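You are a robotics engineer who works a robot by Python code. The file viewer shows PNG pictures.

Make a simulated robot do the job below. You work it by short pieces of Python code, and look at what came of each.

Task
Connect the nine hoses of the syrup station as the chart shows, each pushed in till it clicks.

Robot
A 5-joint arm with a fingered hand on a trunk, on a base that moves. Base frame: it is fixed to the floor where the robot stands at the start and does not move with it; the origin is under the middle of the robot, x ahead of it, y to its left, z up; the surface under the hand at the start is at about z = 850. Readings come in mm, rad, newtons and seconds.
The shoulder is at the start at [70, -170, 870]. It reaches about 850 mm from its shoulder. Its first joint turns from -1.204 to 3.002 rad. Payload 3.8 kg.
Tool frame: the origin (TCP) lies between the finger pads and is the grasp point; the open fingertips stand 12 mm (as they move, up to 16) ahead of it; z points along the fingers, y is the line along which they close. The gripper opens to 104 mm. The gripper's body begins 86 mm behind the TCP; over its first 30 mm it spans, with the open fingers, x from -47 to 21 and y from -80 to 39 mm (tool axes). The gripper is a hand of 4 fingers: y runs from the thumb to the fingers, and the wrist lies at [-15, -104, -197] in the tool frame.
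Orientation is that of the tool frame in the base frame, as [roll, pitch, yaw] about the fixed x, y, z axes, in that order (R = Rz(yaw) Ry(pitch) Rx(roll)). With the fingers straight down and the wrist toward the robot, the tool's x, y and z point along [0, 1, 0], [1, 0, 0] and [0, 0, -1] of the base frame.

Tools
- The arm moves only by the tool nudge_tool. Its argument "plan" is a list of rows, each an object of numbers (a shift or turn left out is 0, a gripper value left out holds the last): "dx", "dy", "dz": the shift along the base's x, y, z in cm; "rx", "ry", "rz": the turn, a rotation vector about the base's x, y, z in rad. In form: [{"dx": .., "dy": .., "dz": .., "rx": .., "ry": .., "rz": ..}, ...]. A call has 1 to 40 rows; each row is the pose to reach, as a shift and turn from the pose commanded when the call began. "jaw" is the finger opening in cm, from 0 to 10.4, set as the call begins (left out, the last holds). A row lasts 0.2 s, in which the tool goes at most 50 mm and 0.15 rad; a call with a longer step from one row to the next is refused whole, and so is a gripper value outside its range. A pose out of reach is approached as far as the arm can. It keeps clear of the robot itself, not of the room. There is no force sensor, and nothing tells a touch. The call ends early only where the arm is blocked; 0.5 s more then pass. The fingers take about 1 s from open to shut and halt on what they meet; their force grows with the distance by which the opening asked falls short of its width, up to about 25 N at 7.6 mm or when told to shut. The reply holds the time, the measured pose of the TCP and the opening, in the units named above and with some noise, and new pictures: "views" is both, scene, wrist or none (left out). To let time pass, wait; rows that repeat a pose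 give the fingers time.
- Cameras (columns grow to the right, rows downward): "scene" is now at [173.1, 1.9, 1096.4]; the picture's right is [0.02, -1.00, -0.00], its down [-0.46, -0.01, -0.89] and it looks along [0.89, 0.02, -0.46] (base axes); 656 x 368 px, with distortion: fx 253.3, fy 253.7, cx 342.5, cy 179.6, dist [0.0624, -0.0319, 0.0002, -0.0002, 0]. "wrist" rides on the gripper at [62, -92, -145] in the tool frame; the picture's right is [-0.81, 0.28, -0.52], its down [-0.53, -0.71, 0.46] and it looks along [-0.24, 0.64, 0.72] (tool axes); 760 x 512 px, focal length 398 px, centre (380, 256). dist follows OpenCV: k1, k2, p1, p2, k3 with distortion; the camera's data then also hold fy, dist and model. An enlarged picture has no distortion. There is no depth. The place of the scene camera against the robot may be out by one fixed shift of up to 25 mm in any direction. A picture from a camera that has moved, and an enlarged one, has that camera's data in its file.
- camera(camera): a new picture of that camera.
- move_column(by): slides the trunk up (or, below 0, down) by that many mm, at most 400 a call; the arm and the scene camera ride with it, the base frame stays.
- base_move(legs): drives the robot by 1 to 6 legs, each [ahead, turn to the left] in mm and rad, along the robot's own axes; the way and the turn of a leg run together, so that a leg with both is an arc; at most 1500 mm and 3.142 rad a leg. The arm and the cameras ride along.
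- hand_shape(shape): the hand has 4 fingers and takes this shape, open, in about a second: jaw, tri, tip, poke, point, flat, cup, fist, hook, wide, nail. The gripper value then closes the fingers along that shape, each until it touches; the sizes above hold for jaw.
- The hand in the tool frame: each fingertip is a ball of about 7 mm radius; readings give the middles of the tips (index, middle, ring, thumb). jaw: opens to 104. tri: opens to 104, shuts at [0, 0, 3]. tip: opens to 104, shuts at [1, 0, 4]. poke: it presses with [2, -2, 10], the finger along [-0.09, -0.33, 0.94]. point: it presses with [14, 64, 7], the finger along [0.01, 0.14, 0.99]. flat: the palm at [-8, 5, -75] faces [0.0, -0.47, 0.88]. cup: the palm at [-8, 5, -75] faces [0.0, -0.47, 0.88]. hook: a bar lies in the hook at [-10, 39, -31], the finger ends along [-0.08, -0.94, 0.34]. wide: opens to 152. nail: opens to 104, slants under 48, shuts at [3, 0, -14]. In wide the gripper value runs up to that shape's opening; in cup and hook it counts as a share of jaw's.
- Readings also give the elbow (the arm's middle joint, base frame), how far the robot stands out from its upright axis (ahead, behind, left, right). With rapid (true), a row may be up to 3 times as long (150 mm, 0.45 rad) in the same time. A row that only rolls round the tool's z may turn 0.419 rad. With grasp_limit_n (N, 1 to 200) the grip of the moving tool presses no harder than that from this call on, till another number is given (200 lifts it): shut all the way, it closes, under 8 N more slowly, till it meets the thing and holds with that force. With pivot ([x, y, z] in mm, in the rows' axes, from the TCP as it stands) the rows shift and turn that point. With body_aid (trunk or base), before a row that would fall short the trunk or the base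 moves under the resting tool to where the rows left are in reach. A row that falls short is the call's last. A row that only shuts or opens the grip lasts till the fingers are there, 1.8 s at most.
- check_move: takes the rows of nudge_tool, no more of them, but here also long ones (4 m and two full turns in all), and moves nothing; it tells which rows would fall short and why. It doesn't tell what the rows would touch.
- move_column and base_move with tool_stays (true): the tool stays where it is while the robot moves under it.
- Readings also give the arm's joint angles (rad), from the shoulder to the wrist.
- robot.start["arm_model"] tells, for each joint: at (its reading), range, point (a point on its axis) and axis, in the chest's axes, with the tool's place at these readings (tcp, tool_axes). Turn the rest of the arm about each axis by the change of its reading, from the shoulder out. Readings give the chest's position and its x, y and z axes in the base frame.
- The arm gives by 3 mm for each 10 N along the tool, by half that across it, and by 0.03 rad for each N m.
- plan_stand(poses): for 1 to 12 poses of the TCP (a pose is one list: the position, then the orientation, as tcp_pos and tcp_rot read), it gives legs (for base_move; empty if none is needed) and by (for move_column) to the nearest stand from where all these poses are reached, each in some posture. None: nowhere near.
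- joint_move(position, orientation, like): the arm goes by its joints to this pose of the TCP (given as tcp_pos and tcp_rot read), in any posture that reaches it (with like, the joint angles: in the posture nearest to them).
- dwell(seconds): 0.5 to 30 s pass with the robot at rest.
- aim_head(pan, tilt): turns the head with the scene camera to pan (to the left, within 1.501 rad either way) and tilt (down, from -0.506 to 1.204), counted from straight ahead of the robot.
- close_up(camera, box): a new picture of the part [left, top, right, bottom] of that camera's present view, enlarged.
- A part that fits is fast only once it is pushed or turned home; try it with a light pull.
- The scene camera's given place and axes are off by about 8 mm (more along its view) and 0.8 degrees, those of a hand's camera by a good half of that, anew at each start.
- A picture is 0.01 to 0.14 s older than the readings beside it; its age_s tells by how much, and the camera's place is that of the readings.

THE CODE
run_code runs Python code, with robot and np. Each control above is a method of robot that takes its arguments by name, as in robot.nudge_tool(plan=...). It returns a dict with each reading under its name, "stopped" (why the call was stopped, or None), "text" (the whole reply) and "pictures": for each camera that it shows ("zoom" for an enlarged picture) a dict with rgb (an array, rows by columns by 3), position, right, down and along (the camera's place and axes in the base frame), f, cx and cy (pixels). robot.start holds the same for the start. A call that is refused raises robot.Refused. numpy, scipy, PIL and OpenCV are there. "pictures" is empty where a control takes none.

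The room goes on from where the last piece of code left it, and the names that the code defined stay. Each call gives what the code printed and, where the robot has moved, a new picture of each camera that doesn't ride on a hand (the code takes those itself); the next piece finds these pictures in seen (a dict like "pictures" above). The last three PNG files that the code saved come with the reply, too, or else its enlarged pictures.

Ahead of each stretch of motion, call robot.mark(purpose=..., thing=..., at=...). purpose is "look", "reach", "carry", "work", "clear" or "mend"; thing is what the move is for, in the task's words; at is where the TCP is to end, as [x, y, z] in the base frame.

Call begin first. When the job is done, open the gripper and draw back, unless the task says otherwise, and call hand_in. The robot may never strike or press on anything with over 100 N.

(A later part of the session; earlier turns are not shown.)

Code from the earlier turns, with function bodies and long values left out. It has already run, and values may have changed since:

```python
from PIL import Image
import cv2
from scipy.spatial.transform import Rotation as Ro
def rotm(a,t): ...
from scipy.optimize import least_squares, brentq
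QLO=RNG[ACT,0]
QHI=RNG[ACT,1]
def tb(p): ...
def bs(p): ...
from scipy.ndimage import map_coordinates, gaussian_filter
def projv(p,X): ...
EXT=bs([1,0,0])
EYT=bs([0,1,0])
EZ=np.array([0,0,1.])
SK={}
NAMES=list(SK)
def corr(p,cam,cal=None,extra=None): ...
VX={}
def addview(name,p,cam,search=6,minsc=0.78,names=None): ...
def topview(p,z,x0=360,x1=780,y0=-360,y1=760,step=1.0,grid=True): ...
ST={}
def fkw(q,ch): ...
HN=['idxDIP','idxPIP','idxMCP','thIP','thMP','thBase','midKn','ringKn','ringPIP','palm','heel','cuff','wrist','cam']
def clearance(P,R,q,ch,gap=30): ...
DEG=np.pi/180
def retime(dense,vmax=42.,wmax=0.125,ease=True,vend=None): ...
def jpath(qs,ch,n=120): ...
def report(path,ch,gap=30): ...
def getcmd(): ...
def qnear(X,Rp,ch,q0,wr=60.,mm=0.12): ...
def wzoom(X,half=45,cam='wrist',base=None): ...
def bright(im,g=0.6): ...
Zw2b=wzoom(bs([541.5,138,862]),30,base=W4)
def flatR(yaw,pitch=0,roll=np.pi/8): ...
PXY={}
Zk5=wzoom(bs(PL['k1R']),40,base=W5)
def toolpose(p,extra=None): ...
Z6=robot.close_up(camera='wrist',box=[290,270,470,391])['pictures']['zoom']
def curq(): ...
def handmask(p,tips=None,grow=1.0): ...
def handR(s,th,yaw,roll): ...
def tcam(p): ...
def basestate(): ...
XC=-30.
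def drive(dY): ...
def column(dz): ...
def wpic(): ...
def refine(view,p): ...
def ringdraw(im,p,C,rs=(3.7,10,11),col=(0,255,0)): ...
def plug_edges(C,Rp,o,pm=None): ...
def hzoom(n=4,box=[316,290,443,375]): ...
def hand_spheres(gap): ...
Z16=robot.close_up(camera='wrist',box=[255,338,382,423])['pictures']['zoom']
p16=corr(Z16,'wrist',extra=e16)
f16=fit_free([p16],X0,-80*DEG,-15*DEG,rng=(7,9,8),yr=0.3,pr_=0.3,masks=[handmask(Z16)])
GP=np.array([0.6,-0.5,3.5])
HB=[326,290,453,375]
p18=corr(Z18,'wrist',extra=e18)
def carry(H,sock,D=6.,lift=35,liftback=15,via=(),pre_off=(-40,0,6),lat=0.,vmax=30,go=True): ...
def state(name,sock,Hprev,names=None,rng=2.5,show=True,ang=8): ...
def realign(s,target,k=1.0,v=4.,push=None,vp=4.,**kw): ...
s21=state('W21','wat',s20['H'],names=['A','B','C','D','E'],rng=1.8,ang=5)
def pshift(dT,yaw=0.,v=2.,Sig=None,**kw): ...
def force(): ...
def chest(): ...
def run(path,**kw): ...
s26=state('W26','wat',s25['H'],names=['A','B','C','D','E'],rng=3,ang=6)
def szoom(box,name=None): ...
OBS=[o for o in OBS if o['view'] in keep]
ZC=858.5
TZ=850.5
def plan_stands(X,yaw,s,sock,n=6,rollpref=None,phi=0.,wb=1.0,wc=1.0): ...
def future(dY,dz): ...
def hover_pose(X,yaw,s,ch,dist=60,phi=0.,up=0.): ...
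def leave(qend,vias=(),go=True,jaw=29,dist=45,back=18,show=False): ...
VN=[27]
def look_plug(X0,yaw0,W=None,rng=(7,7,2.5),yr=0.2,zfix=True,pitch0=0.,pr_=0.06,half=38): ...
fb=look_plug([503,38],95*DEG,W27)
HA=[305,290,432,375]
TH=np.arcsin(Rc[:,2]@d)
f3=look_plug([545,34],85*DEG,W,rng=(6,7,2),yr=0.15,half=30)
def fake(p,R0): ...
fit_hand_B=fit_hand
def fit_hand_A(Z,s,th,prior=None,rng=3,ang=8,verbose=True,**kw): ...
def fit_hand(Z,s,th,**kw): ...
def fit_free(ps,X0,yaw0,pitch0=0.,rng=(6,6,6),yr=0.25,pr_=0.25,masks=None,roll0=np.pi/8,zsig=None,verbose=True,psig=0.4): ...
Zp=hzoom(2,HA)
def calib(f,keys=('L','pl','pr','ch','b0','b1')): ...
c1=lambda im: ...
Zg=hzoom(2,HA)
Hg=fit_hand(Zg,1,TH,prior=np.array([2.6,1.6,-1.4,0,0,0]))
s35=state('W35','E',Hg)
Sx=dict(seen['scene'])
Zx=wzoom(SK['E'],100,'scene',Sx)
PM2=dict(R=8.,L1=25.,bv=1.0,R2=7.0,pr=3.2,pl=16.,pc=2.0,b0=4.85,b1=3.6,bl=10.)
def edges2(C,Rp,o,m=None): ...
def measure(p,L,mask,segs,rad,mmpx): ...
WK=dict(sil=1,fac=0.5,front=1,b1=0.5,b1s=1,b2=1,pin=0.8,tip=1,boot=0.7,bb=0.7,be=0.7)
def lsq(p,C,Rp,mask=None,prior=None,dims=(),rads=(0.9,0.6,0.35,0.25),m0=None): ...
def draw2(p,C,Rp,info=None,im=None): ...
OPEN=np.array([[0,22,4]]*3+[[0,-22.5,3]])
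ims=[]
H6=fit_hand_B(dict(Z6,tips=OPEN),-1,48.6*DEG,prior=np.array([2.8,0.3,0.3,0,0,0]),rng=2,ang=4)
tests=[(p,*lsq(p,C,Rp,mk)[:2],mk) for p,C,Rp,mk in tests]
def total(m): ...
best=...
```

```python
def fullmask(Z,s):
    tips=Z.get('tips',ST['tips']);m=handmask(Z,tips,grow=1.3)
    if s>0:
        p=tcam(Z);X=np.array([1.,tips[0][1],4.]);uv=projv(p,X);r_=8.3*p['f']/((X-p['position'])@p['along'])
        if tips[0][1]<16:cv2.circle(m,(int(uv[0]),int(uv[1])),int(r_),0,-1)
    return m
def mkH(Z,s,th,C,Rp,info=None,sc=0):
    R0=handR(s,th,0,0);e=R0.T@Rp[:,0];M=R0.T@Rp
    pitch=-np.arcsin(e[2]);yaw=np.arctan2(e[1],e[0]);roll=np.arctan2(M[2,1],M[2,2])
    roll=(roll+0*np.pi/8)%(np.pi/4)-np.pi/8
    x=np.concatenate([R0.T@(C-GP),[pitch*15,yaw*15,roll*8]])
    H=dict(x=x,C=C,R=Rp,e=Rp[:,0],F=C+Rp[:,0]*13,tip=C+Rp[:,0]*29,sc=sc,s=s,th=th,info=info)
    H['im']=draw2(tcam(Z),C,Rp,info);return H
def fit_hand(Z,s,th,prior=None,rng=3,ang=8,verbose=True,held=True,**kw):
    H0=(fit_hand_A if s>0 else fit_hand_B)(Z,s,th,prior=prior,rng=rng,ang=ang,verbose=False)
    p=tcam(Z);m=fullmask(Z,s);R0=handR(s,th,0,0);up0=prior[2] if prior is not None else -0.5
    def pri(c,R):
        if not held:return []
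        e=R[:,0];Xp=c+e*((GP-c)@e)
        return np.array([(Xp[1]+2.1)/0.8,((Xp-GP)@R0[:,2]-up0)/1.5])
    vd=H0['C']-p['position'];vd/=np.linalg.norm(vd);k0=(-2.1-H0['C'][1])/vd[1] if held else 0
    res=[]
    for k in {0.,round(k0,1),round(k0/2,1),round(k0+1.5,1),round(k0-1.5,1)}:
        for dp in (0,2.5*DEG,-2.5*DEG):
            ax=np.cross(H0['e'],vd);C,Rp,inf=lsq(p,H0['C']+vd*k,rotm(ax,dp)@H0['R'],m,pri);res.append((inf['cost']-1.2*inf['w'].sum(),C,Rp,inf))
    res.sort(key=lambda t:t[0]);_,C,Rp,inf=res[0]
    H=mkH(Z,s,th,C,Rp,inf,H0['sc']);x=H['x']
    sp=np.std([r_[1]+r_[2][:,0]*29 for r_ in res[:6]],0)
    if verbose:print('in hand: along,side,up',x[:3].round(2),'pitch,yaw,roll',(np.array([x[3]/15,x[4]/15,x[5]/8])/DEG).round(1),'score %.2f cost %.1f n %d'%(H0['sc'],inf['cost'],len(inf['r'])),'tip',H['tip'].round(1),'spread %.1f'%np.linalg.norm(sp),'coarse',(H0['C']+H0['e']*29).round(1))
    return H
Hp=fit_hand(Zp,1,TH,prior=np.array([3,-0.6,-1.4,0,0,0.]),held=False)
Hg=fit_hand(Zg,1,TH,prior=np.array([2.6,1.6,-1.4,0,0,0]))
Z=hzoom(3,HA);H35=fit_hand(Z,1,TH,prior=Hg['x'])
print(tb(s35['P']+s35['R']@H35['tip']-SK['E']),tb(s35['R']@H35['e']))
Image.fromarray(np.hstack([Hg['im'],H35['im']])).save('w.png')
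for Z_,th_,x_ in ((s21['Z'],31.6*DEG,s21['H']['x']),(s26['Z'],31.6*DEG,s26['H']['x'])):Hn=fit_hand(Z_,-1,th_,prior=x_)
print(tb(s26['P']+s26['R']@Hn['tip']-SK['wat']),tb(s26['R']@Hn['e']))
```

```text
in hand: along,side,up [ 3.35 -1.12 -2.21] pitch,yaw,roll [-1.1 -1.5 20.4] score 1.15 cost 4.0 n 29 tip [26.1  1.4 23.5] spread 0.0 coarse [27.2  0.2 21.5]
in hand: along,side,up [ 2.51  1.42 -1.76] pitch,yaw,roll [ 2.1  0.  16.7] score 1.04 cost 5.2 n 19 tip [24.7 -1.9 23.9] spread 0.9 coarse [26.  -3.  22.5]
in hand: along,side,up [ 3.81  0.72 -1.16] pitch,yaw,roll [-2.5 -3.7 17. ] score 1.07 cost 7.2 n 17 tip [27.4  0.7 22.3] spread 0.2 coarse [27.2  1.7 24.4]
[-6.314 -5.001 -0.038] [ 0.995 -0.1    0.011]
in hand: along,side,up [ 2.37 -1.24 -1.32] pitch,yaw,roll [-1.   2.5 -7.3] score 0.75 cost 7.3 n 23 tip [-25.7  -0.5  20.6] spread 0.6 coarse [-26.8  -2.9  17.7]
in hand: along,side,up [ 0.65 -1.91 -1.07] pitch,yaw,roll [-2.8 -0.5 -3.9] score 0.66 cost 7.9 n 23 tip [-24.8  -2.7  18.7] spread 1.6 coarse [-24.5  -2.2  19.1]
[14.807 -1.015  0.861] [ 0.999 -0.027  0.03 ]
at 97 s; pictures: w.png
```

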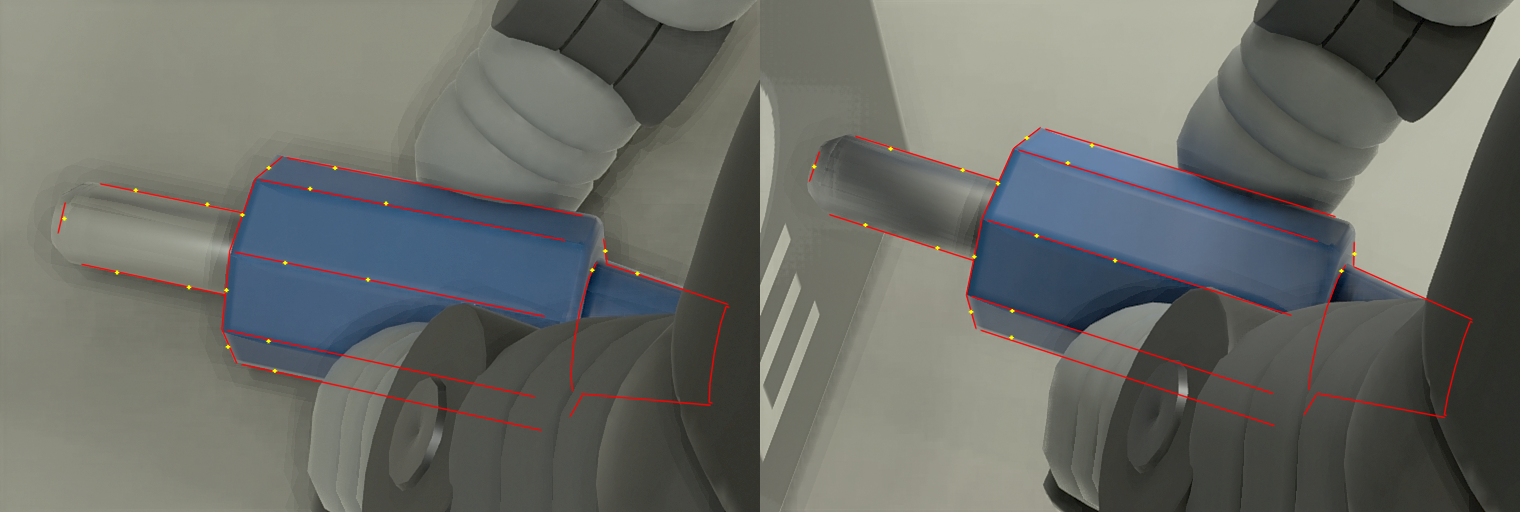

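```python
fit_hand_L=fit_hand
def fit_hand(Z,s,th,prior=None,rng=3,ang=8,**kw):
    if s>0:return fit_hand_L(Z,s,th,prior=prior,rng=rng,ang=ang,**kw)
    H=fit_hand_B(Z,s,th,prior=prior,rng=rng,ang=ang);H['tip']=H['C']+H['e']*29;return H
HA=[292,290,419,375]
def state(sock,Hprev,names=None,rng=2.5,show=True,ang=8):
    VN[0]+=1;name='W%d'%VN[0];box=HB if Hprev['s']<0 else HA
    W=wpic();Z=hzoom(2,box)
    Hn=fit_hand(Z,Hprev['s'],Hprev['th'],prior=Hprev['x'],rng=rng,ang=ang)
    import io,contextlib
    with contextlib.redirect_stdout(io.StringIO()):
        addview(name,W,'wrist',names=[n for n in (names or NAMES) if n not in DONE],search=5)
        if Hprev['s']>0 and sock not in DONE and not any(o['view']==name and o['n']==sock for o in OBS):addview(name,wzoom(SK[sock],30,base=W),'wrist',names=[sock],search=3,minsc=0.6)
        e=refine(name,W)
    Pt,Rt=toolpose(W,e);rel=tb(Pt+Rt@Hn['tip']-SK[sock]);Pc,Rc=getcmd()
    print('tip rel socket',rel.round(1),'axis',tb(Rt@Hn['e']).round(3),'tool-cmd',tb(Pt-Pc).round(1),'gap',ST['gap'],'rings',[o['n'] for o in OBS if o['view']==name],'extra',e.round(1))
    im=ringdraw(Hn['im'].copy(),corr(Z,'wrist',extra=e),SK[sock])
    if show:Image.fromarray(np.hstack([W['rgb'],im]) if show==2 else im).save('w.png')
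    return dict(W=W,Z=Z,H=Hn,e=e,rel=rel,P=Pt,R=Rt,im=im)
DONE={'wat'}
s35.update(H=H35,rel=tb(s35['P']+s35['R']@H35['tip']-SK['E']))
robot.mark(purpose='work',thing='blue hose plug into socket E',at=[float(v) for v in SK['E']-19*EXT])
r=realign(s35,[-2.5,0,0])
s36=state('E',H35)
```

```text
turn deg [0.  0.7 5.7] roll -1.9 shift [3.8 5.  0. ] clear (37.9, 'idxDIP', 'mix')
t 97.8 tcp [691.8 -66.5 899. ] err [-0.6 -0.  -1.7] [-3. -1. -3.] gap 9.9 trunk+0 stopped: None
   push -1 N, side lean 0.2
in hand: along,side,up [ 3.68  1.23 -0.52] pitch,yaw,roll [-4.6 -3.3 17.6] score 1.03 cost 7.1 n 15 tip [28.3 -0.1 20.7] spread 0.1 coarse [27.5  1.6 23.6]
tip rel socket [-2.6 -0.1  2. ] axis [0.999 0.003 0.036] tool-cmd [-0.4 -1.9 -0.5] gap 9.9 rings ['D', 'E', 'D'] extra [-2.  -0.4 -0.6 -0.3  0.1  0. ]
at 98 s; pictures: scene, w.png
```

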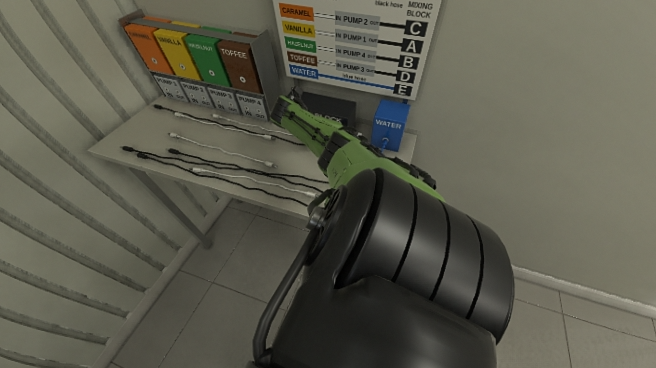

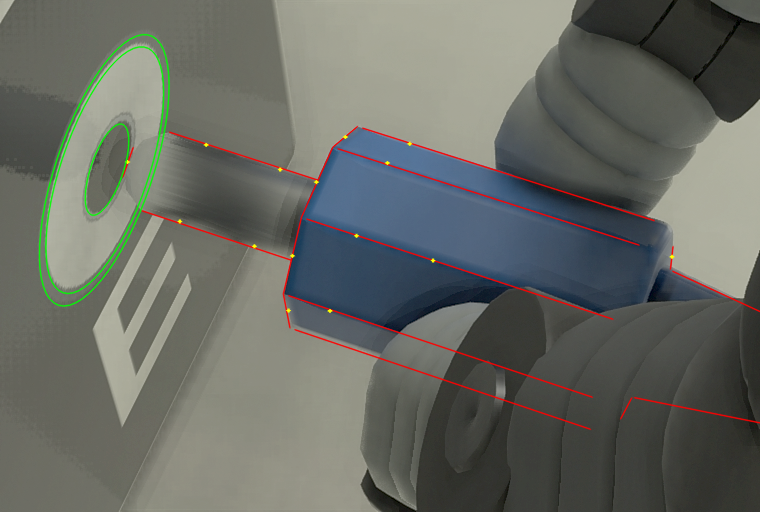

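```python
s36['rel']=np.array([-2.4,-0.7,1.0])
r=realign(s36,[-1.5,0,0],k=0,v=3,push=4,vp=3)
s37=state('E',s36['H'])
```

```text
turn deg [0. 0. 0.] roll 0.9 shift [ 0.9  0.7 -1. ] clear (31.5, 'idxDIP', 'mix')
t 99.0 tcp [697.2 -66.8 898. ] err [-1.6 -1.  -1.7] [-4.  3. -3.] gap 10.6 trunk+0 stopped: None
   push -0 N, side lean -0.1
in hand: along,side,up [ 3.53  0.53 -1.29] pitch,yaw,roll [-3.5 -3.8 16.9] score 1.01 cost 6.1 n 17 tip [27.4  0.9 21.7] spread 0.0 coarse [27.5  1.2 22.6]
tip rel socket [ 3.1 -0.2 -0.9] axis [ 1.    -0.004  0.013] tool-cmd [-1.  -1.9 -1. ] gap 10.6 rings ['E'] extra [-0.1 -0.9 -1.   0.1  0.3 -0.1]
at 99 s; pictures: scene, w.png
```

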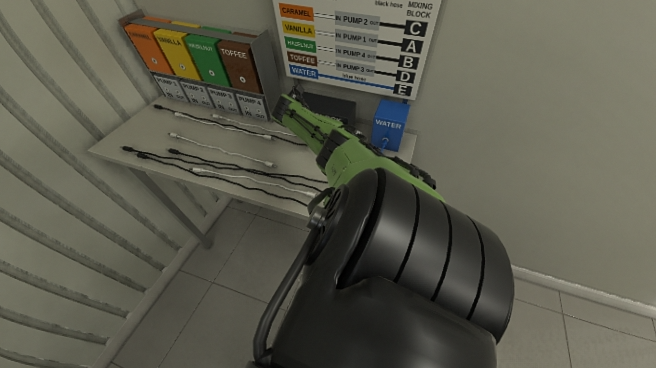

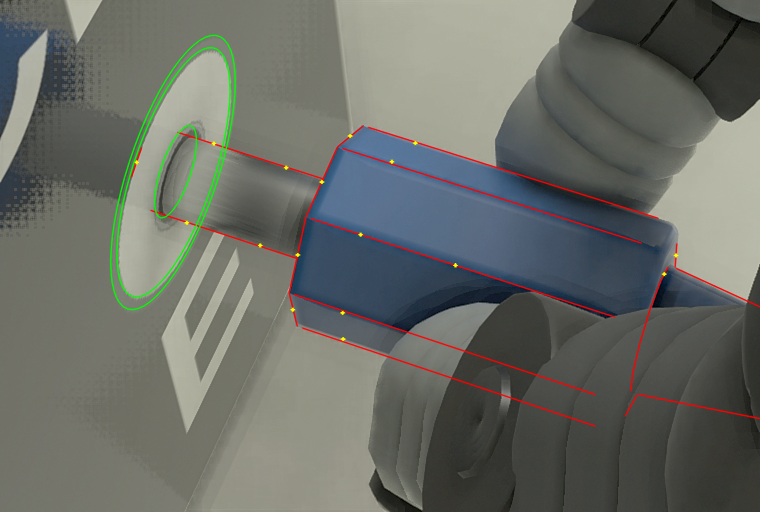

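```python
SigI=np.array([EXT*10*DEG,EYT*0.3*DEG,EZ*0.5*DEG]).T
r=pshift([17,0.8,0.8],v=4,Sig=SigI)
s38=state('E',s37['H'],rng=3.5)
```

```text
t 100.5 tcp [708.8 -65.8 899. ] err [-7.1 -0.7 -1.5] [-10.   1.  -5.] gap 8.7 trunk+0 stopped: None
   push 12 N, side lean -0.4
in hand: along,side,up [4.61 1.15 0.86] pitch,yaw,roll [-8.   0.9 17.6] score 0.51 cost 2.1 n 17 tip [30.7 -2.1 18.7] spread 1.1 coarse [28.1  0.5 24. ]
tip rel socket [16.2  4.1  4.1] axis [0.993 0.068 0.098] tool-cmd [-5.8 -1.1 -1.4] gap 8.7 rings [] extra [-1.7  0.  -0.  -0.1  1.  -0.4]
at 100 s; pictures: scene, w.png
```

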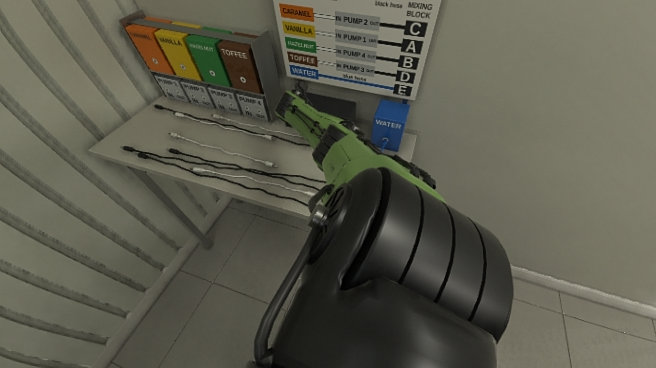

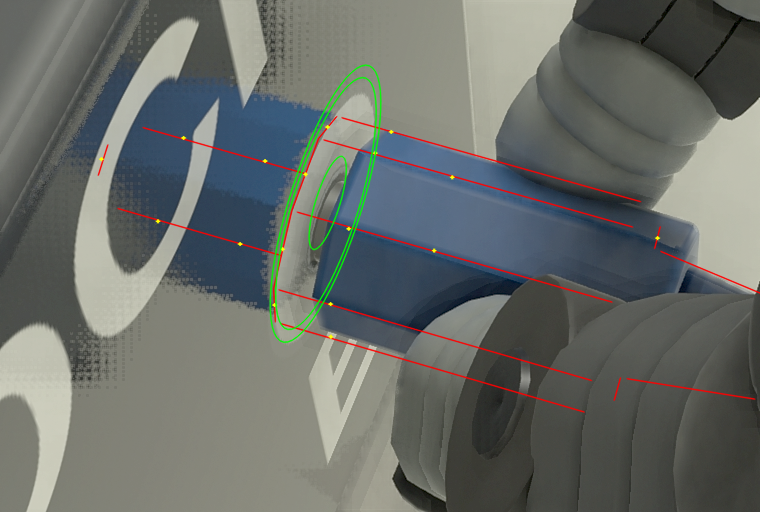

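```python
NOPIN=[False]
_pe2,_e2=plug_edges,edges2
def plug_edges(C,Rp,o,pm=None):
    s=_pe2(C,Rp,o,pm)
    if NOPIN[0]:s=[x for x in s if max((x[0]-C)@Rp[:,0],(x[1]-C)@Rp[:,0])<13.5]
    return s
def edges2(C,Rp,o,m=None):
    s=_e2(C,Rp,o,m);return [x for x in s if x[2] not in('pin','tip')] if NOPIN[0] else s
def state_in(sock,Hprev,**kw):
    NOPIN[0]=True
    try:return state(sock,Hprev,**kw)
    finally:NOPIN[0]=False
r=pshift([4,0.3,0],v=2,Sig=SigI)
s39=state_in('E',s37['H'],rng=3,ang=5)
```

```text
t 101.3 tcp [712.5 -66.  900.9] err [-7.4 -1.1  0.4] [-9.  8. -3.] gap 8.7 trunk+0 stopped: None
   push 21 N, side lean -0.6
in hand: along,side,up [1.86 1.2  0.69] pitch,yaw,roll [-8.7 -0.8 14.2] score 0.97 cost 1.3 n 11 tip [28.5 -1.3 16.9] spread 0.0 coarse [27.9  0.  19.8]
tip rel socket [16.5  3.   4.8] axis [0.994 0.041 0.1  ] tool-cmd [-6.8 -1.6 -0.7] gap 8.7 rings [] extra [-0.4 -0.4 -1.6  0.5  0.7  0.2]
at 101 s; pictures: scene, w.png
```

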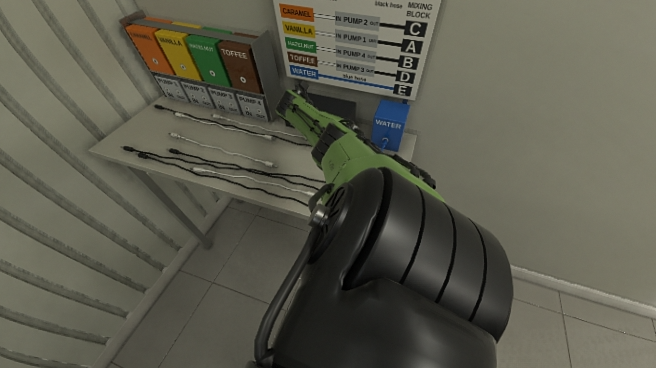

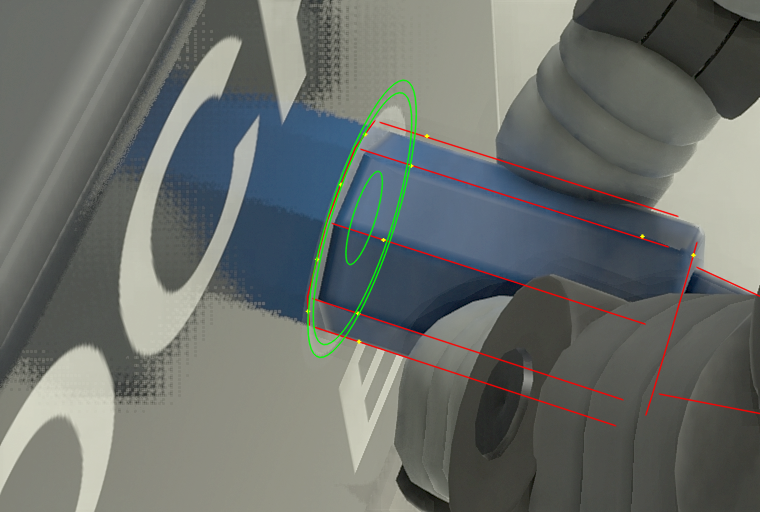

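```python
r=pshift([-11.5,-1,0.8],v=5,Sig=SigI)
Z=hzoom(1,HA);W=wpic()
Image.fromarray(np.hstack([W['rgb'],bright(Z['rgb'])])).save('w.png')
```

```text
t 102.3 tcp [708.9 -66.7 900.5] err [ 0.6 -1.  -0.8] [ 2. -6. -1.] gap 8.3 trunk+0 stopped: None
   push -8 N, side lean 0.2
at 102 s; pictures: scene, w.png
```

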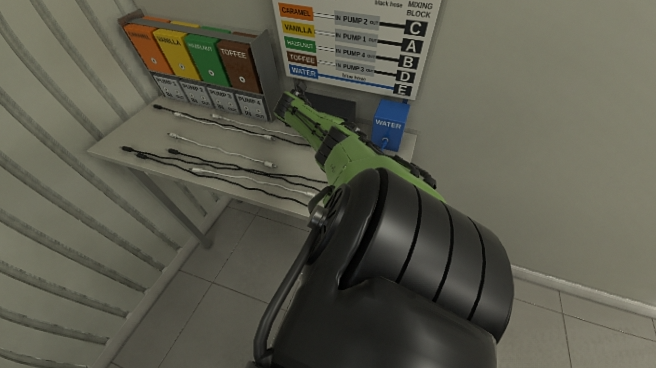

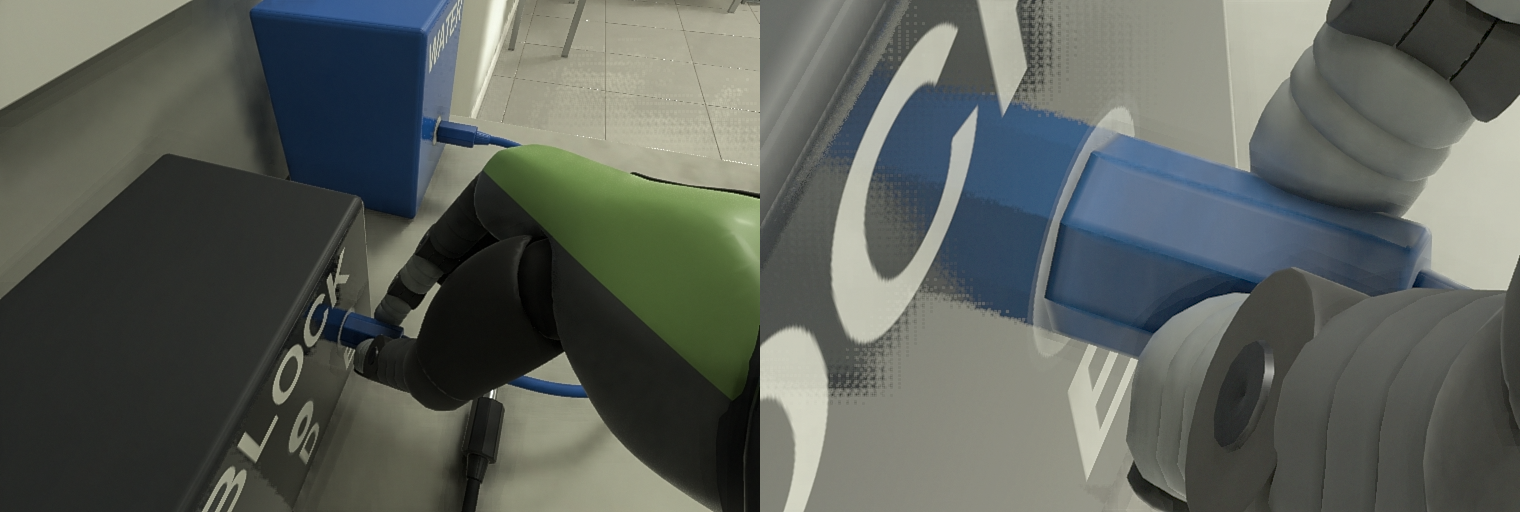

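```python
DONE.add('E')
import io,contextlib
def refine_scene(view,p):
    ob=[o for o in OBS if o['view']==view]
    def res(e):
        r=[e[:3]/3.,e[3:]/1.5]
        for o in ob:
            c=corr(o['p'],'scene',extra=e);r.append((projv(c,SK[o['n']])-o['uv'])/0.4)
        return np.concatenate(r)
    s=least_squares(res,np.zeros(6),loss='soft_l1',f_scale=2.);VX[view]=s.x;return s.x
def survey(x0=380,x1=740,y0=-340,y1=720,step=0.8,z=None,name='top.png'):
    VN[0]+=1;view='S%d'%VN[0];z=TZ+6 if z is None else z
    S=robot.camera(camera='scene')['pictures']['scene'];S['hd']=ST['xyh'][2];pc=corr(S,'scene')
    G=np.array([bs([x,y,z]) for x in np.linspace(x0,x1,8) for y in np.linspace(y0,y1,20)]+[SK[n] for n in NAMES]);uv=projv(pc,G)
    lo=np.clip(uv.min(0)-4,0,[656,368]);hi=np.clip(uv.max(0)+4,0,[656,368]);tiles=[]
    nx=max(1,int(np.ceil((hi[0]-lo[0]-10)/140)));ny=max(1,int(np.ceil((hi[1]-lo[1]-6)/78)))
    for u in np.linspace(lo[0],max(hi[0]-150,0),nx):
        for v in np.linspace(lo[1],max(hi[1]-84,0),ny):
            tiles.append(szoom([int(u),int(v),min(int(u)+150,656),min(int(v)+84,368)]))
    with contextlib.redirect_stdout(io.StringIO()):
        for t in tiles:addview(view,t,'scene',search=9,minsc=0.76,names=[n for n in NAMES if n not in DONE])
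    e=refine_scene(view,S);im=None
    for t in tiles:
        a=topview(corr(t,'scene',extra=e),z,x0,x1,y0,y1,step,grid=False);ok=cv2.erode((a.sum(2)>0).astype(np.uint8),np.ones((5,5),np.uint8))>0
        im=a*ok[...,None] if im is None else np.where((im.sum(2)==0)[...,None]&ok[...,None],a,im)
    im=np.ascontiguousarray(bright(im,0.75))
    for Y in range(int(np.ceil(y0/50)*50),int(y1)+1,50):
        u=int(round((y1-Y)/step));cv2.line(im,(u,0),(u,6),(255,0,0),1);cv2.putText(im,str(Y),(u-12,18),0,0.38,(255,255,0),1)
        for X in range(int(np.ceil(x0/50)*50),int(x1)+1,50):cv2.circle(im,(u,int(round((x1-X)/step))),1,(255,0,0),-1)
    for X in range(int(np.ceil(x0/50)*50),int(x1)+1,50):
        v=int(round((x1-X)/step));cv2.putText(im,str(X),(2,v+4),0,0.38,(255,255,0),1)
    Image.fromarray(im).save(name);print('survey rings',len([o for o in OBS if o['view']==view]),e.round(1),'pixel->table: X=%g-%g*v, Y=%g-%g*u'%(x1,step,y1,step));return [corr(t,'scene',extra=e) for t in tiles]
T_=survey(y0=-100)
pl=plan_stands([660,664],90*DEG,1,'P1O',n=5)
```

```text
survey rings 29 [ 0.  -0.8 -0.1  1.  -1.3  1.3] pixel->table: X=740-0.8*v, Y=720-0.8*u
now -386 1316 15 7
7.8 pick Y339 z1376 th33.9 dev[-0.9 -0.1 -0. ] q[-0.46  0.99  1.13 -0.37  2.39] (17.8, 'ringKn', 'table') | ins Y289 z1316 roll5 dr3 q[ 0.5   0.86  0.64 -1.6   2.76] (10.8, 'wrist', 'left')
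7.9 pick Y339 z1376 th33.9 dev[-0.9 -0.1 -0. ] q[-0.46  0.99  1.13 -0.37  2.39] (17.8, 'ringKn', 'table') | ins Y264 z1286 roll8 dr3 q[ 0.56  0.87  0.68 -1.65  2.74] (18.5, 'wrist', 'left')
8.1 pick Y339 z1406 th33.6 dev[-0.6 -0.1 -0. ] q[-0.34  0.9   0.98 -0.29  2.24] (18.1, 'ringKn', 'table') | ins Y289 z1316 roll5 dr3 q[ 0.5   0.86  0.64 -1.6   2.76] (10.8, 'wrist', 'left')
8.1 pick Y339 z1376 th33.9 dev[-0.9 -0.1 -0. ] q[-0.46  0.99  1.13 -0.37  2.39] (17.8, 'ringKn', 'table') | ins Y289 z1286 roll3 dr3 q[ 0.49  0.89  0.73 -1.71  2.72] (4.7, 'wrist', 'left')
8.1 pick Y339 z1406 th33.6 dev[-0.6 -0.1 -0. ] q[-0.34  0.9   0.98 -0.29  2.24] (18.1, 'ringKn', 'table') | ins Y264 z1286 roll8 dr3 q[ 0.56  0.87  0.68 -1.65  2.74] (18.5, 'wrist', 'left')
at 102 s; pictures: top.png
```

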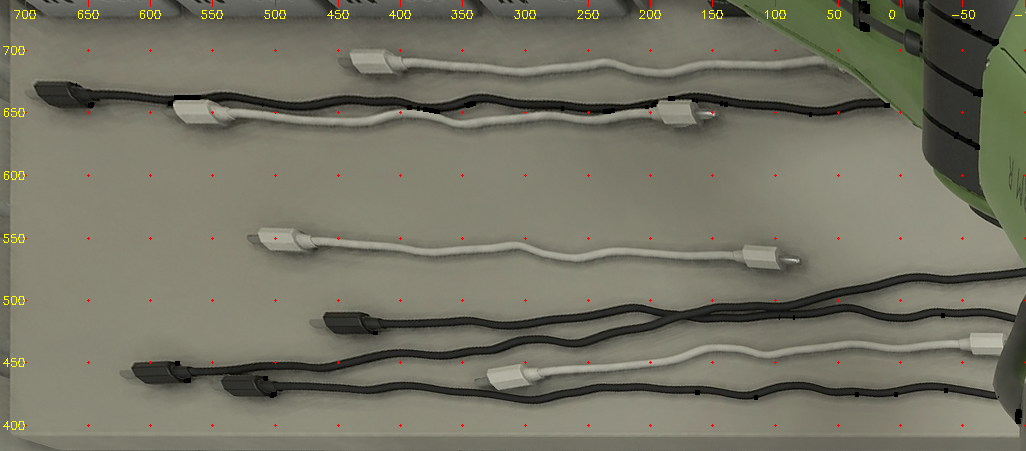

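```python
import inspect
names=[n for n,v in globals().items() if inspect.isfunction(v)]
print(names)
print(basestate(),chest()[0],curq(),force(),XC)
W=wpic();Image.fromarray(W['rgb']).save('w.png')
```

```text
['zoom', 'ray', 'onz', 'onx', 'proj', 'tri', 'rotm', 'fk', 'least_squares', 'brentq', 'ik', 'margin', 'graspR', 'roots', 'ikv', 'fmap', 'Rz', 'tb', 'bs', 'map_coordinates', 'gaussian_filter', 'projv', 'rectify', 'ringfind', 'inview', 'layout', 'corr', 'BA', 'addview', 'cS0', 'cS2', 'topview', 'upd', 'chest', 'ikw', 'fkw', 'solveR', 'hand_spheres', 'boxes', 'clearance', 'standch', 'pickfam', 'insfam', 'scan', 'tips_at', 'probe', 'torows', 'retime', 'jpath', 'report', 'setcmd', 'getcmd', 'run', 'qnear', 'wzoom', 'plug_edges', 'prep', 'escore', 'minimize', 'flatR', 'draw', 'bright', 'fit_table', 'circ', 'intool', 'RR', 'toolcam', 'pinchpt', 'addplug', 'toolpose', 'cpath', 'dpose', 'grip', 'ipath', 'curq', 'handmask', 'handR', 'tcam', 'fit_hand', 'basestate', 'resync', 'drive', 'column', 'wpic', 'hzoom', 'insfamH', 'pix_in_wrist', 'softH', 'refine', 'offs', 'anchor_to', 'state', 'shift', 'ringdraw', 'realign', 'c1', 'c2', 'cmdpos', 'differential_evolution', '_pe', 'fit_free', 'descend', 'blendR', 'gp', 'nudge', 'carry', 'pshift', 'chk', 'tilt', 'force', '_run', 'szoom', 'ins_eval', 'pick_eval', 'plan_stands', 'future', 'hover_pose', 'retreat_keys', 'leave', 'look_plug', 'through', 'close', 'fake', 'fit_hand_B', 'fit_hand_A', 'calib', 'edges2', 'measure', 'lsq', 'draw2', 'total', 'fullmask', 'mkH', 'fit_hand_L', '_pe2', '_e2', 'state_in', 'refine_scene', 'survey']
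(np.float64(-21.169208868243583), np.float64(-385.51647123812063), np.float64(0.007763170972668876)) [ -78.88  -377.957 1315.9  ] [ 0.454  0.865  0.701 -1.625  2.709] -8.1 -30.0
at 102 s; pictures: w.png
```

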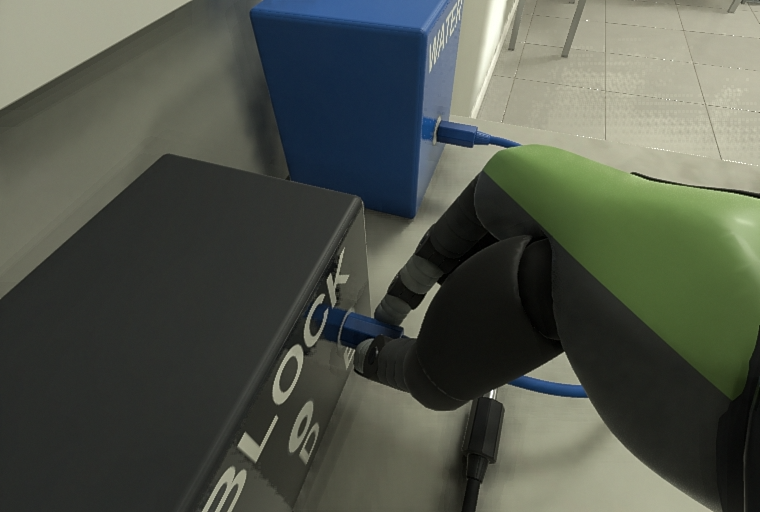

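View top.png

```text
The path top.png is not an absolute path, it should start with `/`. Maybe you meant /top.png?
```

```python
import os
print(os.getcwd())
im=Image.open('top.png');im.save('top_old.png');print(im.size)
for k in ['k1']:
    plan_stands([662,666],np.pi/2,1,'P1O')
```

```text
/workdir/runs/start0
(1026, 451)
now -386 1316 15 7
7.9 pick Y339 z1376 th34.3 dev[-1.3 -0.2 -0. ] q[-0.45  0.99  1.12 -0.36  2.38] (17.5, 'ringKn', 'table') | ins Y289 z1316 roll5 dr3 q[ 0.5   0.86  0.64 -1.6   2.76] (10.8, 'wrist', 'left')
8.0 pick Y339 z1376 th34.3 dev[-1.3 -0.2 -0. ] q[-0.45  0.99  1.12 -0.36  2.38] (17.5, 'ringKn', 'table') | ins Y264 z1286 roll8 dr3 q[ 0.56  0.87  0.68 -1.65  2.74] (18.5, 'wrist', 'left')
8.2 pick Y339 z1406 th33.9 dev[-0.9 -0.2 -0.1] q[-0.32  0.89  0.97 -0.28  2.24] (17.8, 'ringKn', 'table') | ins Y289 z1316 roll5 dr3 q[ 0.5   0.86  0.64 -1.6   2.76] (10.8, 'wrist', 'left')
8.2 pick Y339 z1406 th33.9 dev[-0.9 -0.2 -0.1] q[-0.32  0.89  0.97 -0.28  2.24] (17.8, 'ringKn', 'table') | ins Y264 z1286 roll8 dr3 q[ 0.56  0.87  0.68 -1.65  2.74] (18.5, 'wrist', 'left')
8.2 pick Y339 z1376 th34.3 dev[-1.3 -0.2 -0. ] q[-0.45  0.99  1.12 -0.36  2.38] (17.5, 'ringKn', 'table') | ins Y289 z1286 roll3 dr3 q[ 0.49  0.89  0.73 -1.71  2.72] (4.7, 'wrist', 'left')
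8.2 pick Y339 z1376 th34.3 dev[-1.3 -0.2 -0. ] q[-0.45  0.99  1.12 -0.36  2.38] (17.5, 'ringKn', 'table') | ins Y239 z1256 roll11 dr3 q[ 0.62  0.88  0.71 -1.68  2.73] (19.9, 'cam', 'rack')
at 102 s; pictures: top_old.png
```

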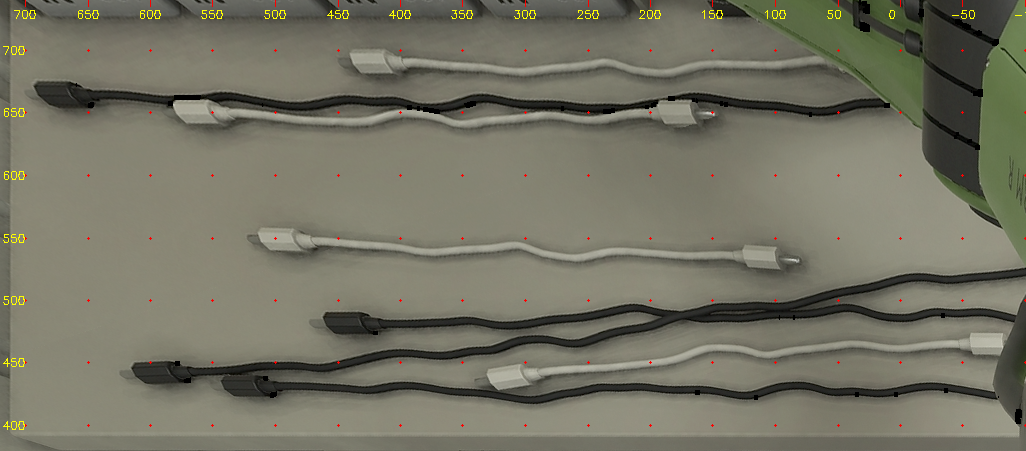

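```python
for rp in (20,28):
    plan_stands([548,492],np.pi/2,1,'P1I',rollpref=rp,n=4)
H_=hand_spheres(29)
for n,h in zip(HN,H_):print(n,h.round(0))
print(GP)
```

```text
now -386 1316 32 4
6.4 pick Y-136 z1226 th33.2 dev[-0.2  0.1  0.2] q[ 0.53  0.64  1.1  -1.05  1.6 ] (18.4, 'ringKn', 'table') | ins Y239 z1226 roll20 dr3 q[ 0.77  0.87  0.66 -1.63  2.75] (5.7, 'wrist', 'left')
6.9 pick Y-61 z1316 th32.9 dev[0.1 0.  0.1] q[ 0.23  0.67  1.18 -0.91  1.78] (18.6, 'ringKn', 'table') | ins Y239 z1226 roll20 dr3 q[ 0.77  0.87  0.66 -1.63  2.75] (5.7, 'wrist', 'left')
6.9 pick Y-136 z1196 th32.3 dev[ 0.7 -0.4 -0.7] q[ 0.55  0.66  1.16 -1.16  1.58] (19.2, 'ringKn', 'table') | ins Y239 z1196 roll20 dr3 q[ 0.78  0.89  0.73 -1.71  2.72] (4.4, 'wrist', 'left')
7.0 pick Y-136 z1196 th32.3 dev[ 0.7 -0.4 -0.7] q[ 0.55  0.66  1.16 -1.16  1.58] (19.2, 'ringKn', 'table') | ins Y214 z1196 roll25 dr3 q[ 0.85  0.87  0.67 -1.63  2.75] (19.9, 'cam', 'rack')
now -386 1316 32 8
6.8 pick Y-136 z1226 th33.2 dev[-0.2  0.1  0.2] q[ 0.53  0.64  1.1  -1.05  1.6 ] (18.4, 'ringKn', 'table') | ins Y239 z1226 roll20 dr3 q[ 0.77  0.87  0.66 -1.63  2.75] (5.7, 'wrist', 'left')
6.9 pick Y-136 z1196 th32.3 dev[ 0.7 -0.4 -0.7] q[ 0.55  0.66  1.16 -1.16  1.58] (19.2, 'ringKn', 'table') | ins Y214 z1196 roll25 dr3 q[ 0.85  0.87  0.67 -1.63  2.75] (19.9, 'cam', 'rack')
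7.0 pick Y-136 z1226 th33.2 dev[-0.2  0.1  0.2] q[ 0.53  0.64  1.1  -1.05  1.6 ] (18.4, 'ringKn', 'table') | ins Y214 z1226 roll25 dr3 q[ 0.84  0.85  0.59 -1.54  2.77] (19.9, 'cam', 'rack')
7.0 pick Y-61 z1316 th32.9 dev[0.1 0.  0.1] q[ 0.23  0.67  1.18 -0.91  1.78] (18.6, 'ringKn', 'table') | ins Y214 z1196 roll25 dr3 q[ 0.85  0.87  0.67 -1.63  2.75] (19.9, 'cam', 'rack')
idxDIP [  1.  28. -20.   8.]
idxPIP [  4.  37. -45.   9.]
idxMCP [  6.  27. -85.  12.]
thIP [  0. -32. -25.   9.]
thMP [  0. -40. -50.  12.]
thBase [  0. -55. -95.  22.]
midKn [-10.  10. -31.   8.]
ringKn [-27.   8. -36.   8.]
ringPIP [-28.  33. -47.   9.]
palm [ -13.    0. -105.   35.]
heel [ -13.  -45. -125.   35.]
cuff [ -15.  -75. -160.   42.]
wrist [ -15. -104. -197.   45.]
cam [  62.  -92. -145.   25.]
[ 0.6 -0.5  3.5]
at 102 s; pictures: none, as the robot has not moved
```

```python
DONE={'wat','E'}
hov,fin=hover_pose([662,666],np.pi/2,1,future(724,60),dist=60,up=70)
print(tb(hov['P']),hov['q'].round(2))
leave(hov['q'],go=False)
```

```text
Traceback (most recent call last):
  File "code116", line 3, in <module>
    print(tb(hov['P']),hov['q'].round(2))
             ~~~^^^^^
TypeError: 'NoneType' object is not subscriptable
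at 102 s; pictures: none, as the robot has not moved
```

```python
for dz in (30,60,90):
  for dist,up in [(60,0),(60,30),(60,50),(40,70),(20,90),(0,110),(120,20),(140,0)]:
    hov,fin=hover_pose([662,666],np.pi/2,1,future(724,dz),dist=dist,up=up)
    print(dz,dist,up,None if hov is None else (tb(hov['P']).round(0),hov['q'].round(2),(hov['u']*[3,1,1.5]).round(1)),fin and fin['q'].round(2))
```

```text
30 60 0 None [-0.58  1.11  1.22 -0.39  2.55]
30 60 30 None [-0.58  1.11  1.22 -0.39  2.55]
30 60 50 None [-0.58  1.11  1.22 -0.39  2.55]
30 40 70 None [-0.58  1.11  1.22 -0.39  2.55]
30 20 90 None [-0.58  1.11  1.22 -0.39  2.55]
30 0 110 None [-0.58  1.11  1.22 -0.39  2.55]
30 120 20 None [-0.58  1.11  1.22 -0.39  2.55]
30 140 0 None [-0.58  1.11  1.22 -0.39  2.55]
60 60 0 (array([662., 627., 911.]), array([-0.9 ,  1.33,  1.36, -0.46,  2.86]), array([ 4.5,  0.3, -0.6])) [-0.45  0.99  1.09 -0.33  2.39]
60 60 30 None [-0.45  0.99  1.09 -0.33  2.39]
60 60 50 None [-0.45  0.99  1.09 -0.33  2.39]
60 40 70 None [-0.45  0.99  1.09 -0.33  2.39]
60 20 90 None [-0.45  0.99  1.09 -0.33  2.39]
60 0 110 None [-0.45  0.99  1.09 -0.33  2.39]
60 120 20 None [-0.45  0.99  1.09 -0.33  2.39]
60 140 0 None [-0.45  0.99  1.09 -0.33  2.39]
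90 60 0 (array([662., 627., 911.]), array([-0.68,  1.13,  1.24, -0.4 ,  2.6 ]), array([ 2.4,  0.2, -0.1])) [-0.32  0.9   0.93 -0.25  2.24]
90 60 30 (array([662., 627., 941.]), array([-0.9 ,  1.33,  1.36, -0.46,  2.86]), array([ 4.5,  0.3, -0.6])) [-0.32  0.9   0.93 -0.25  2.24]
90 60 50 None [-0.32  0.9   0.93 -0.25  2.24]
90 40 70 None [-0.32  0.9   0.93 -0.25  2.24]
90 20 90 None [-0.32  0.9   0.93 -0.25  2.24]
90 0 110 None [-0.32  0.9   0.93 -0.25  2.24]
90 120 20 None [-0.32  0.9   0.93 -0.25  2.24]
90 140 0 None [-0.32  0.9   0.93 -0.25  2.24]
at 102 s; pictures: none, as the robot has not moved
```

```python
print(robot.start['arm_model'] if len(str(robot.start['arm_model']))<1500 else '')
def ypr(R):
    """describe hand: direction of the plug held (type A/B), roll"""
    return tb(R[:,2]).round(2),tb(R[:,1]).round(2)
chf=future(724,90)
hov,fin=hover_pose([662,666],np.pi/2,1,chf,dist=60)
for X in ([640,600,1030],[620,620,1030],[600,640,1030],[640,640,1020]):
    s=qnear(bs(X),hov['R'],chf,hov['q'],wr=60,mm=0.15)
    print(X,tb(s['P']).round(0),s['q'].round(2),ypr(s['R']),clearance(s['P'],s['R'],s['q'],chf))
print(ypr(hov['R']),hov['q'])
```

```text
{'at': [2.21604, -0.17069, 0.0, 0.36687, 0.0, -1.93697, 0.17052], 'range': [[-1.15192, 2.96706], [-0.40143, 2.56563], [0.0, 0.0], [0.03491, 2.51327], [0.0, 0.0], [-2.00713, 2.00713], [-3.00197, 3.00197]], 'point': [[70.0, -100.3, 0.1], [70.0, -169.5, 0.1], [150.2, -152.2, 60.4], [319.5, -111.8, 225.0], [391.6, -95.6, 285.3], [491.7, -65.1, 447.2], [524.8, -65.1, 403.3]], 'axis': [[0.0, -1.0, 0.0001], [0.6014, -0.0001, -0.799], [0.0, 0.0, 0.0], [0.1357, -0.9855, 0.1022], [0.0, 0.0, 0.0], [0.1357, -0.9855, 0.1022], [0.6019, 0.0001, -0.7986]], 'slides': [False, False, False, False, False, False, False], 'tcp': [596.1, -50.1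, 250.0], 'tool_axes': [[-0.0001, 1.0, 0.0], [1.0, 0.0001, 0.0001], [0.0001, 0.0, -1.0]]}
[640, 600, 1030] [ 637.  604. 1025.] [-0.93  1.41  1.79 -1.47  2.85] (array([ 0.54,  0.27, -0.8 ]), array([ 0.84, -0.23,  0.48])) (69.6, 'idxDIP', 'rack')
[620, 620, 1030] [ 617.  624. 1026.] [-0.9   1.41  1.84 -1.46  2.85] (array([ 0.49,  0.32, -0.81]), array([ 0.87, -0.22,  0.44])) (72.8, 'cam', 'left')
[600, 640, 1030] [ 597.  643. 1027.] [-0.87  1.41  1.89 -1.44  2.85] (array([ 0.44,  0.37, -0.82]), array([ 0.9 , -0.2 ,  0.39])) (63.5, 'cam', 'left')
[640, 640, 1020] [ 638.  643. 1016.] [-0.88  1.42  1.73 -1.27  2.85] (array([ 0.42,  0.37, -0.82]), array([ 0.91, -0.19,  0.38])) (64.5, 'idxDIP', 'rack')
(array([-0.  ,  0.51, -0.86]), array([ 1., -0., -0.])) [-0.684  1.135  1.238 -0.396  2.598]
at 102 s; pictures: none, as the robot has not moved
```

```python
robot.mark(purpose='clear',thing='blue hose plug in socket E',at=[float(v) for v in ST['P']+bs([-40,0,40])])
r=leave(None,jaw=29)
W=wpic();Image.fromarray(W['rgb']).save('w.png')
```

```text
rows 2 min clear (56.0, 'idxDIP', 'mix') min margin 0.09
t 104.5 tcp [667.2 -64.1 936.1] err [-0.6 -0.6 -1.4] [-3. -0. -2.] gap 28.6 trunk+0 stopped: None
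   push 0 N, side lean 0.1
at 105 s; pictures: scene, w.png
```

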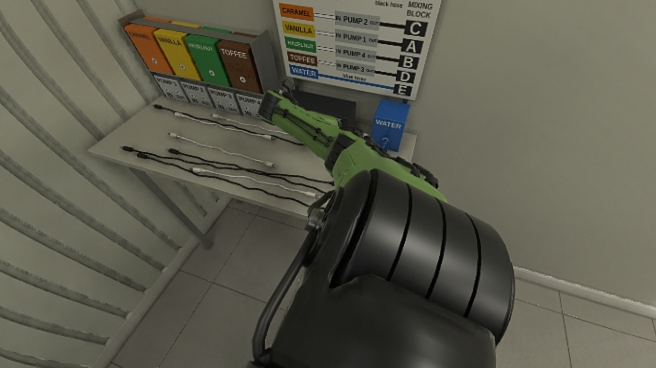

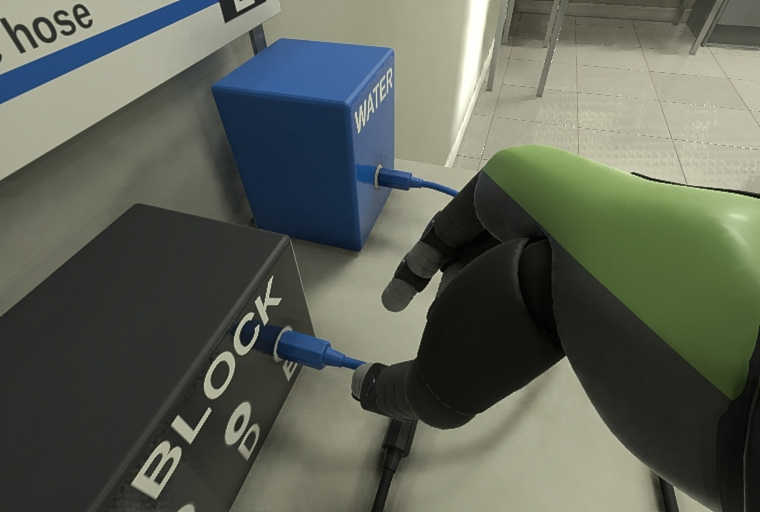

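```python
def swing(qs,go=True,jaw=None,vmax=42,wmax=0.14,show=False,gap=30,v0=None):
    ch=chest();q0=curq();dense=jpath([q0]+list(qs),ch,n=160)
    if v0:
        P0=dense[0]['P']
        for d_ in dense:d_['v']=np.clip(np.linalg.norm(d_['P']-P0)*0.5+v0,v0,vmax)
    Pc,Rc=getcmd();path=[dict(P=Pc,R=Rc,q=q0)]+retime(dense,vmax=vmax,wmax=wmax);path=path[1:];report(path,ch,gap)
    if show or not go:print(' '.join(str(tb(s['P']).round(0).astype(int)) for s in path[::2]))
    if go:return run(path,jaw=jaw)
THING='black hose plug (back one, left end)'
robot.mark(purpose='reach',thing=THING,at=[float(v) for v in bs([662,663,ZC+3])])
column(90)
hov,fin=hover_pose([662,666],np.pi/2,1,future(724,0),dist=50,up=28)
print(tb(hov['P']),hov['q'].round(2))
swing([hov['q']],go=False)
```

```text
t 106.1 chest z 1406.1 tcp [ 667.   -63.1 1025. ] tcp-cmd (array([-0.2, -0.4, -2.1]), array([-2.,  3., -0.])) None
[662.282 632.528 930.515] [-0.78  1.23  1.3  -0.43  2.73]
rows 13 min clear (9.7, 'idxDIP', 'mix') min margin 0.16
[ 680  -67 1023] [ 727  -80 1012] [ 751  -81 1004] [754 -77 992] [736 -74 973] [701 -80 948] [669 -91 931]
at 106 s; pictures: scene
```

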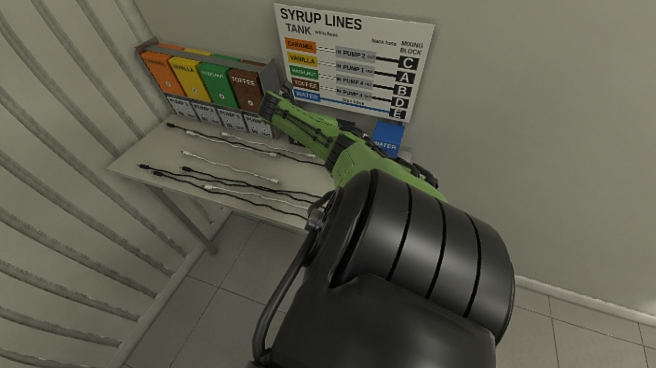

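```python
def linevias(qa,qb,ch,ts=(0.25,0.5,0.75),bump=(0,0,0),w=25.,mm=0.1):
    """postures between qa and qb that keep the pinch point near the straight line (plus a bump), near the joint-space line"""
    Pa,Ra=fkw(qa,ch);Pb,Rb=fkw(qb,ch);Xa=Pa+Ra@GP;Xb=Pb+Rb@GP;out=[]
    for t in ts:
        X=Xa+(Xb-Xa)*t+bs(bump)*4*t*(1-t);ql=qa+(qb-qa)*t
        def f(q):
            P,R=fkw(q,ch);return np.concatenate([P+R@GP-X,w*(q-ql)])
        lo=np.minimum(QLO+mm,np.minimum(qa,qb)-1e-3);hi=np.maximum(QHI-mm,np.maximum(qa,qb)+1e-3)
        out.append(least_squares(f,ql,bounds=(lo,hi)).x)
    return out
vs=linevias(curq(),hov['q'],chest(),bump=(-10,0,15))
print(np.round(vs,2))
swing(vs+[hov['q']],go=False)
```

```text
[[ 0.09  0.9   1.26 -1.84  2.74]
 [-0.35  1.03  1.53 -1.49  2.74]
 [-0.69  1.21  1.53 -1.01  2.74]]
rows 15 min clear (22.8, 'idxPIP', 'mix') min margin 0.10
[ 665  -63 1024] [ 660  -72 1010] [ 657  -71 1003] [662 -81 990] [674 -91 979] [655 -80 957] [657 -85 936] [669 -91 931]
at 106 s; pictures: none, as the robot has not moved
```

```python
r=swing(vs+[hov['q']])
ch=chest();print([clearance(*fkw(hov['q'],future(d,0)),hov['q'],future(d,0)) for d in (0,200,400,600,724)])
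if r:
    drive(724)
    f=look_plug([662,666],np.pi/2);print(f['X'],f['yaw'])
    Image.fromarray(np.hstack([f['W']['rgb'],f['im']])).save('w.png')
```

```text
rows 15 min clear (22.8, 'idxPIP', 'mix') min margin 0.10
t 110.1 tcp [669.1 -93.2 928.9] err [ 0.1 -1.9 -1.8] [-0. -1.  0.] gap 28.6 trunk+0 stopped: None
   push 0 N, side lean 0.0
[(22.8, 'idxPIP', 'mix'), (21.3, 'ringPIP', 'mix'), (17.5, 'idxPIP', 'rack'), (19.4, 'idxPIP', 'rack'), (20.6, 'idxPIP', 'rack')]
t 113.9 base [-25.503 326.792   0.005] tcp [665.8 616.4 929. ] tcp-cmd (array([ 0.4, -0.2, -0.7]), array([-2., -0.,  2.])) gap 28.6 None
W40  car:0.79(2.2,0.2) van:0.81(2.6,-0.2) P1I:0.80(2.6,0.0)
W40 rings 3 extra [-2.6 -0.5 -1.7 -0.7 -1.8  0. ] cost 2.8
plug at [662. 665. 858.] yaw 89.5 pitch 0.2 roll 20.9 score 1.46
[662.028 664.956 857.956] 1.5616999190013012
at 114 s; pictures: scene, w.png
```

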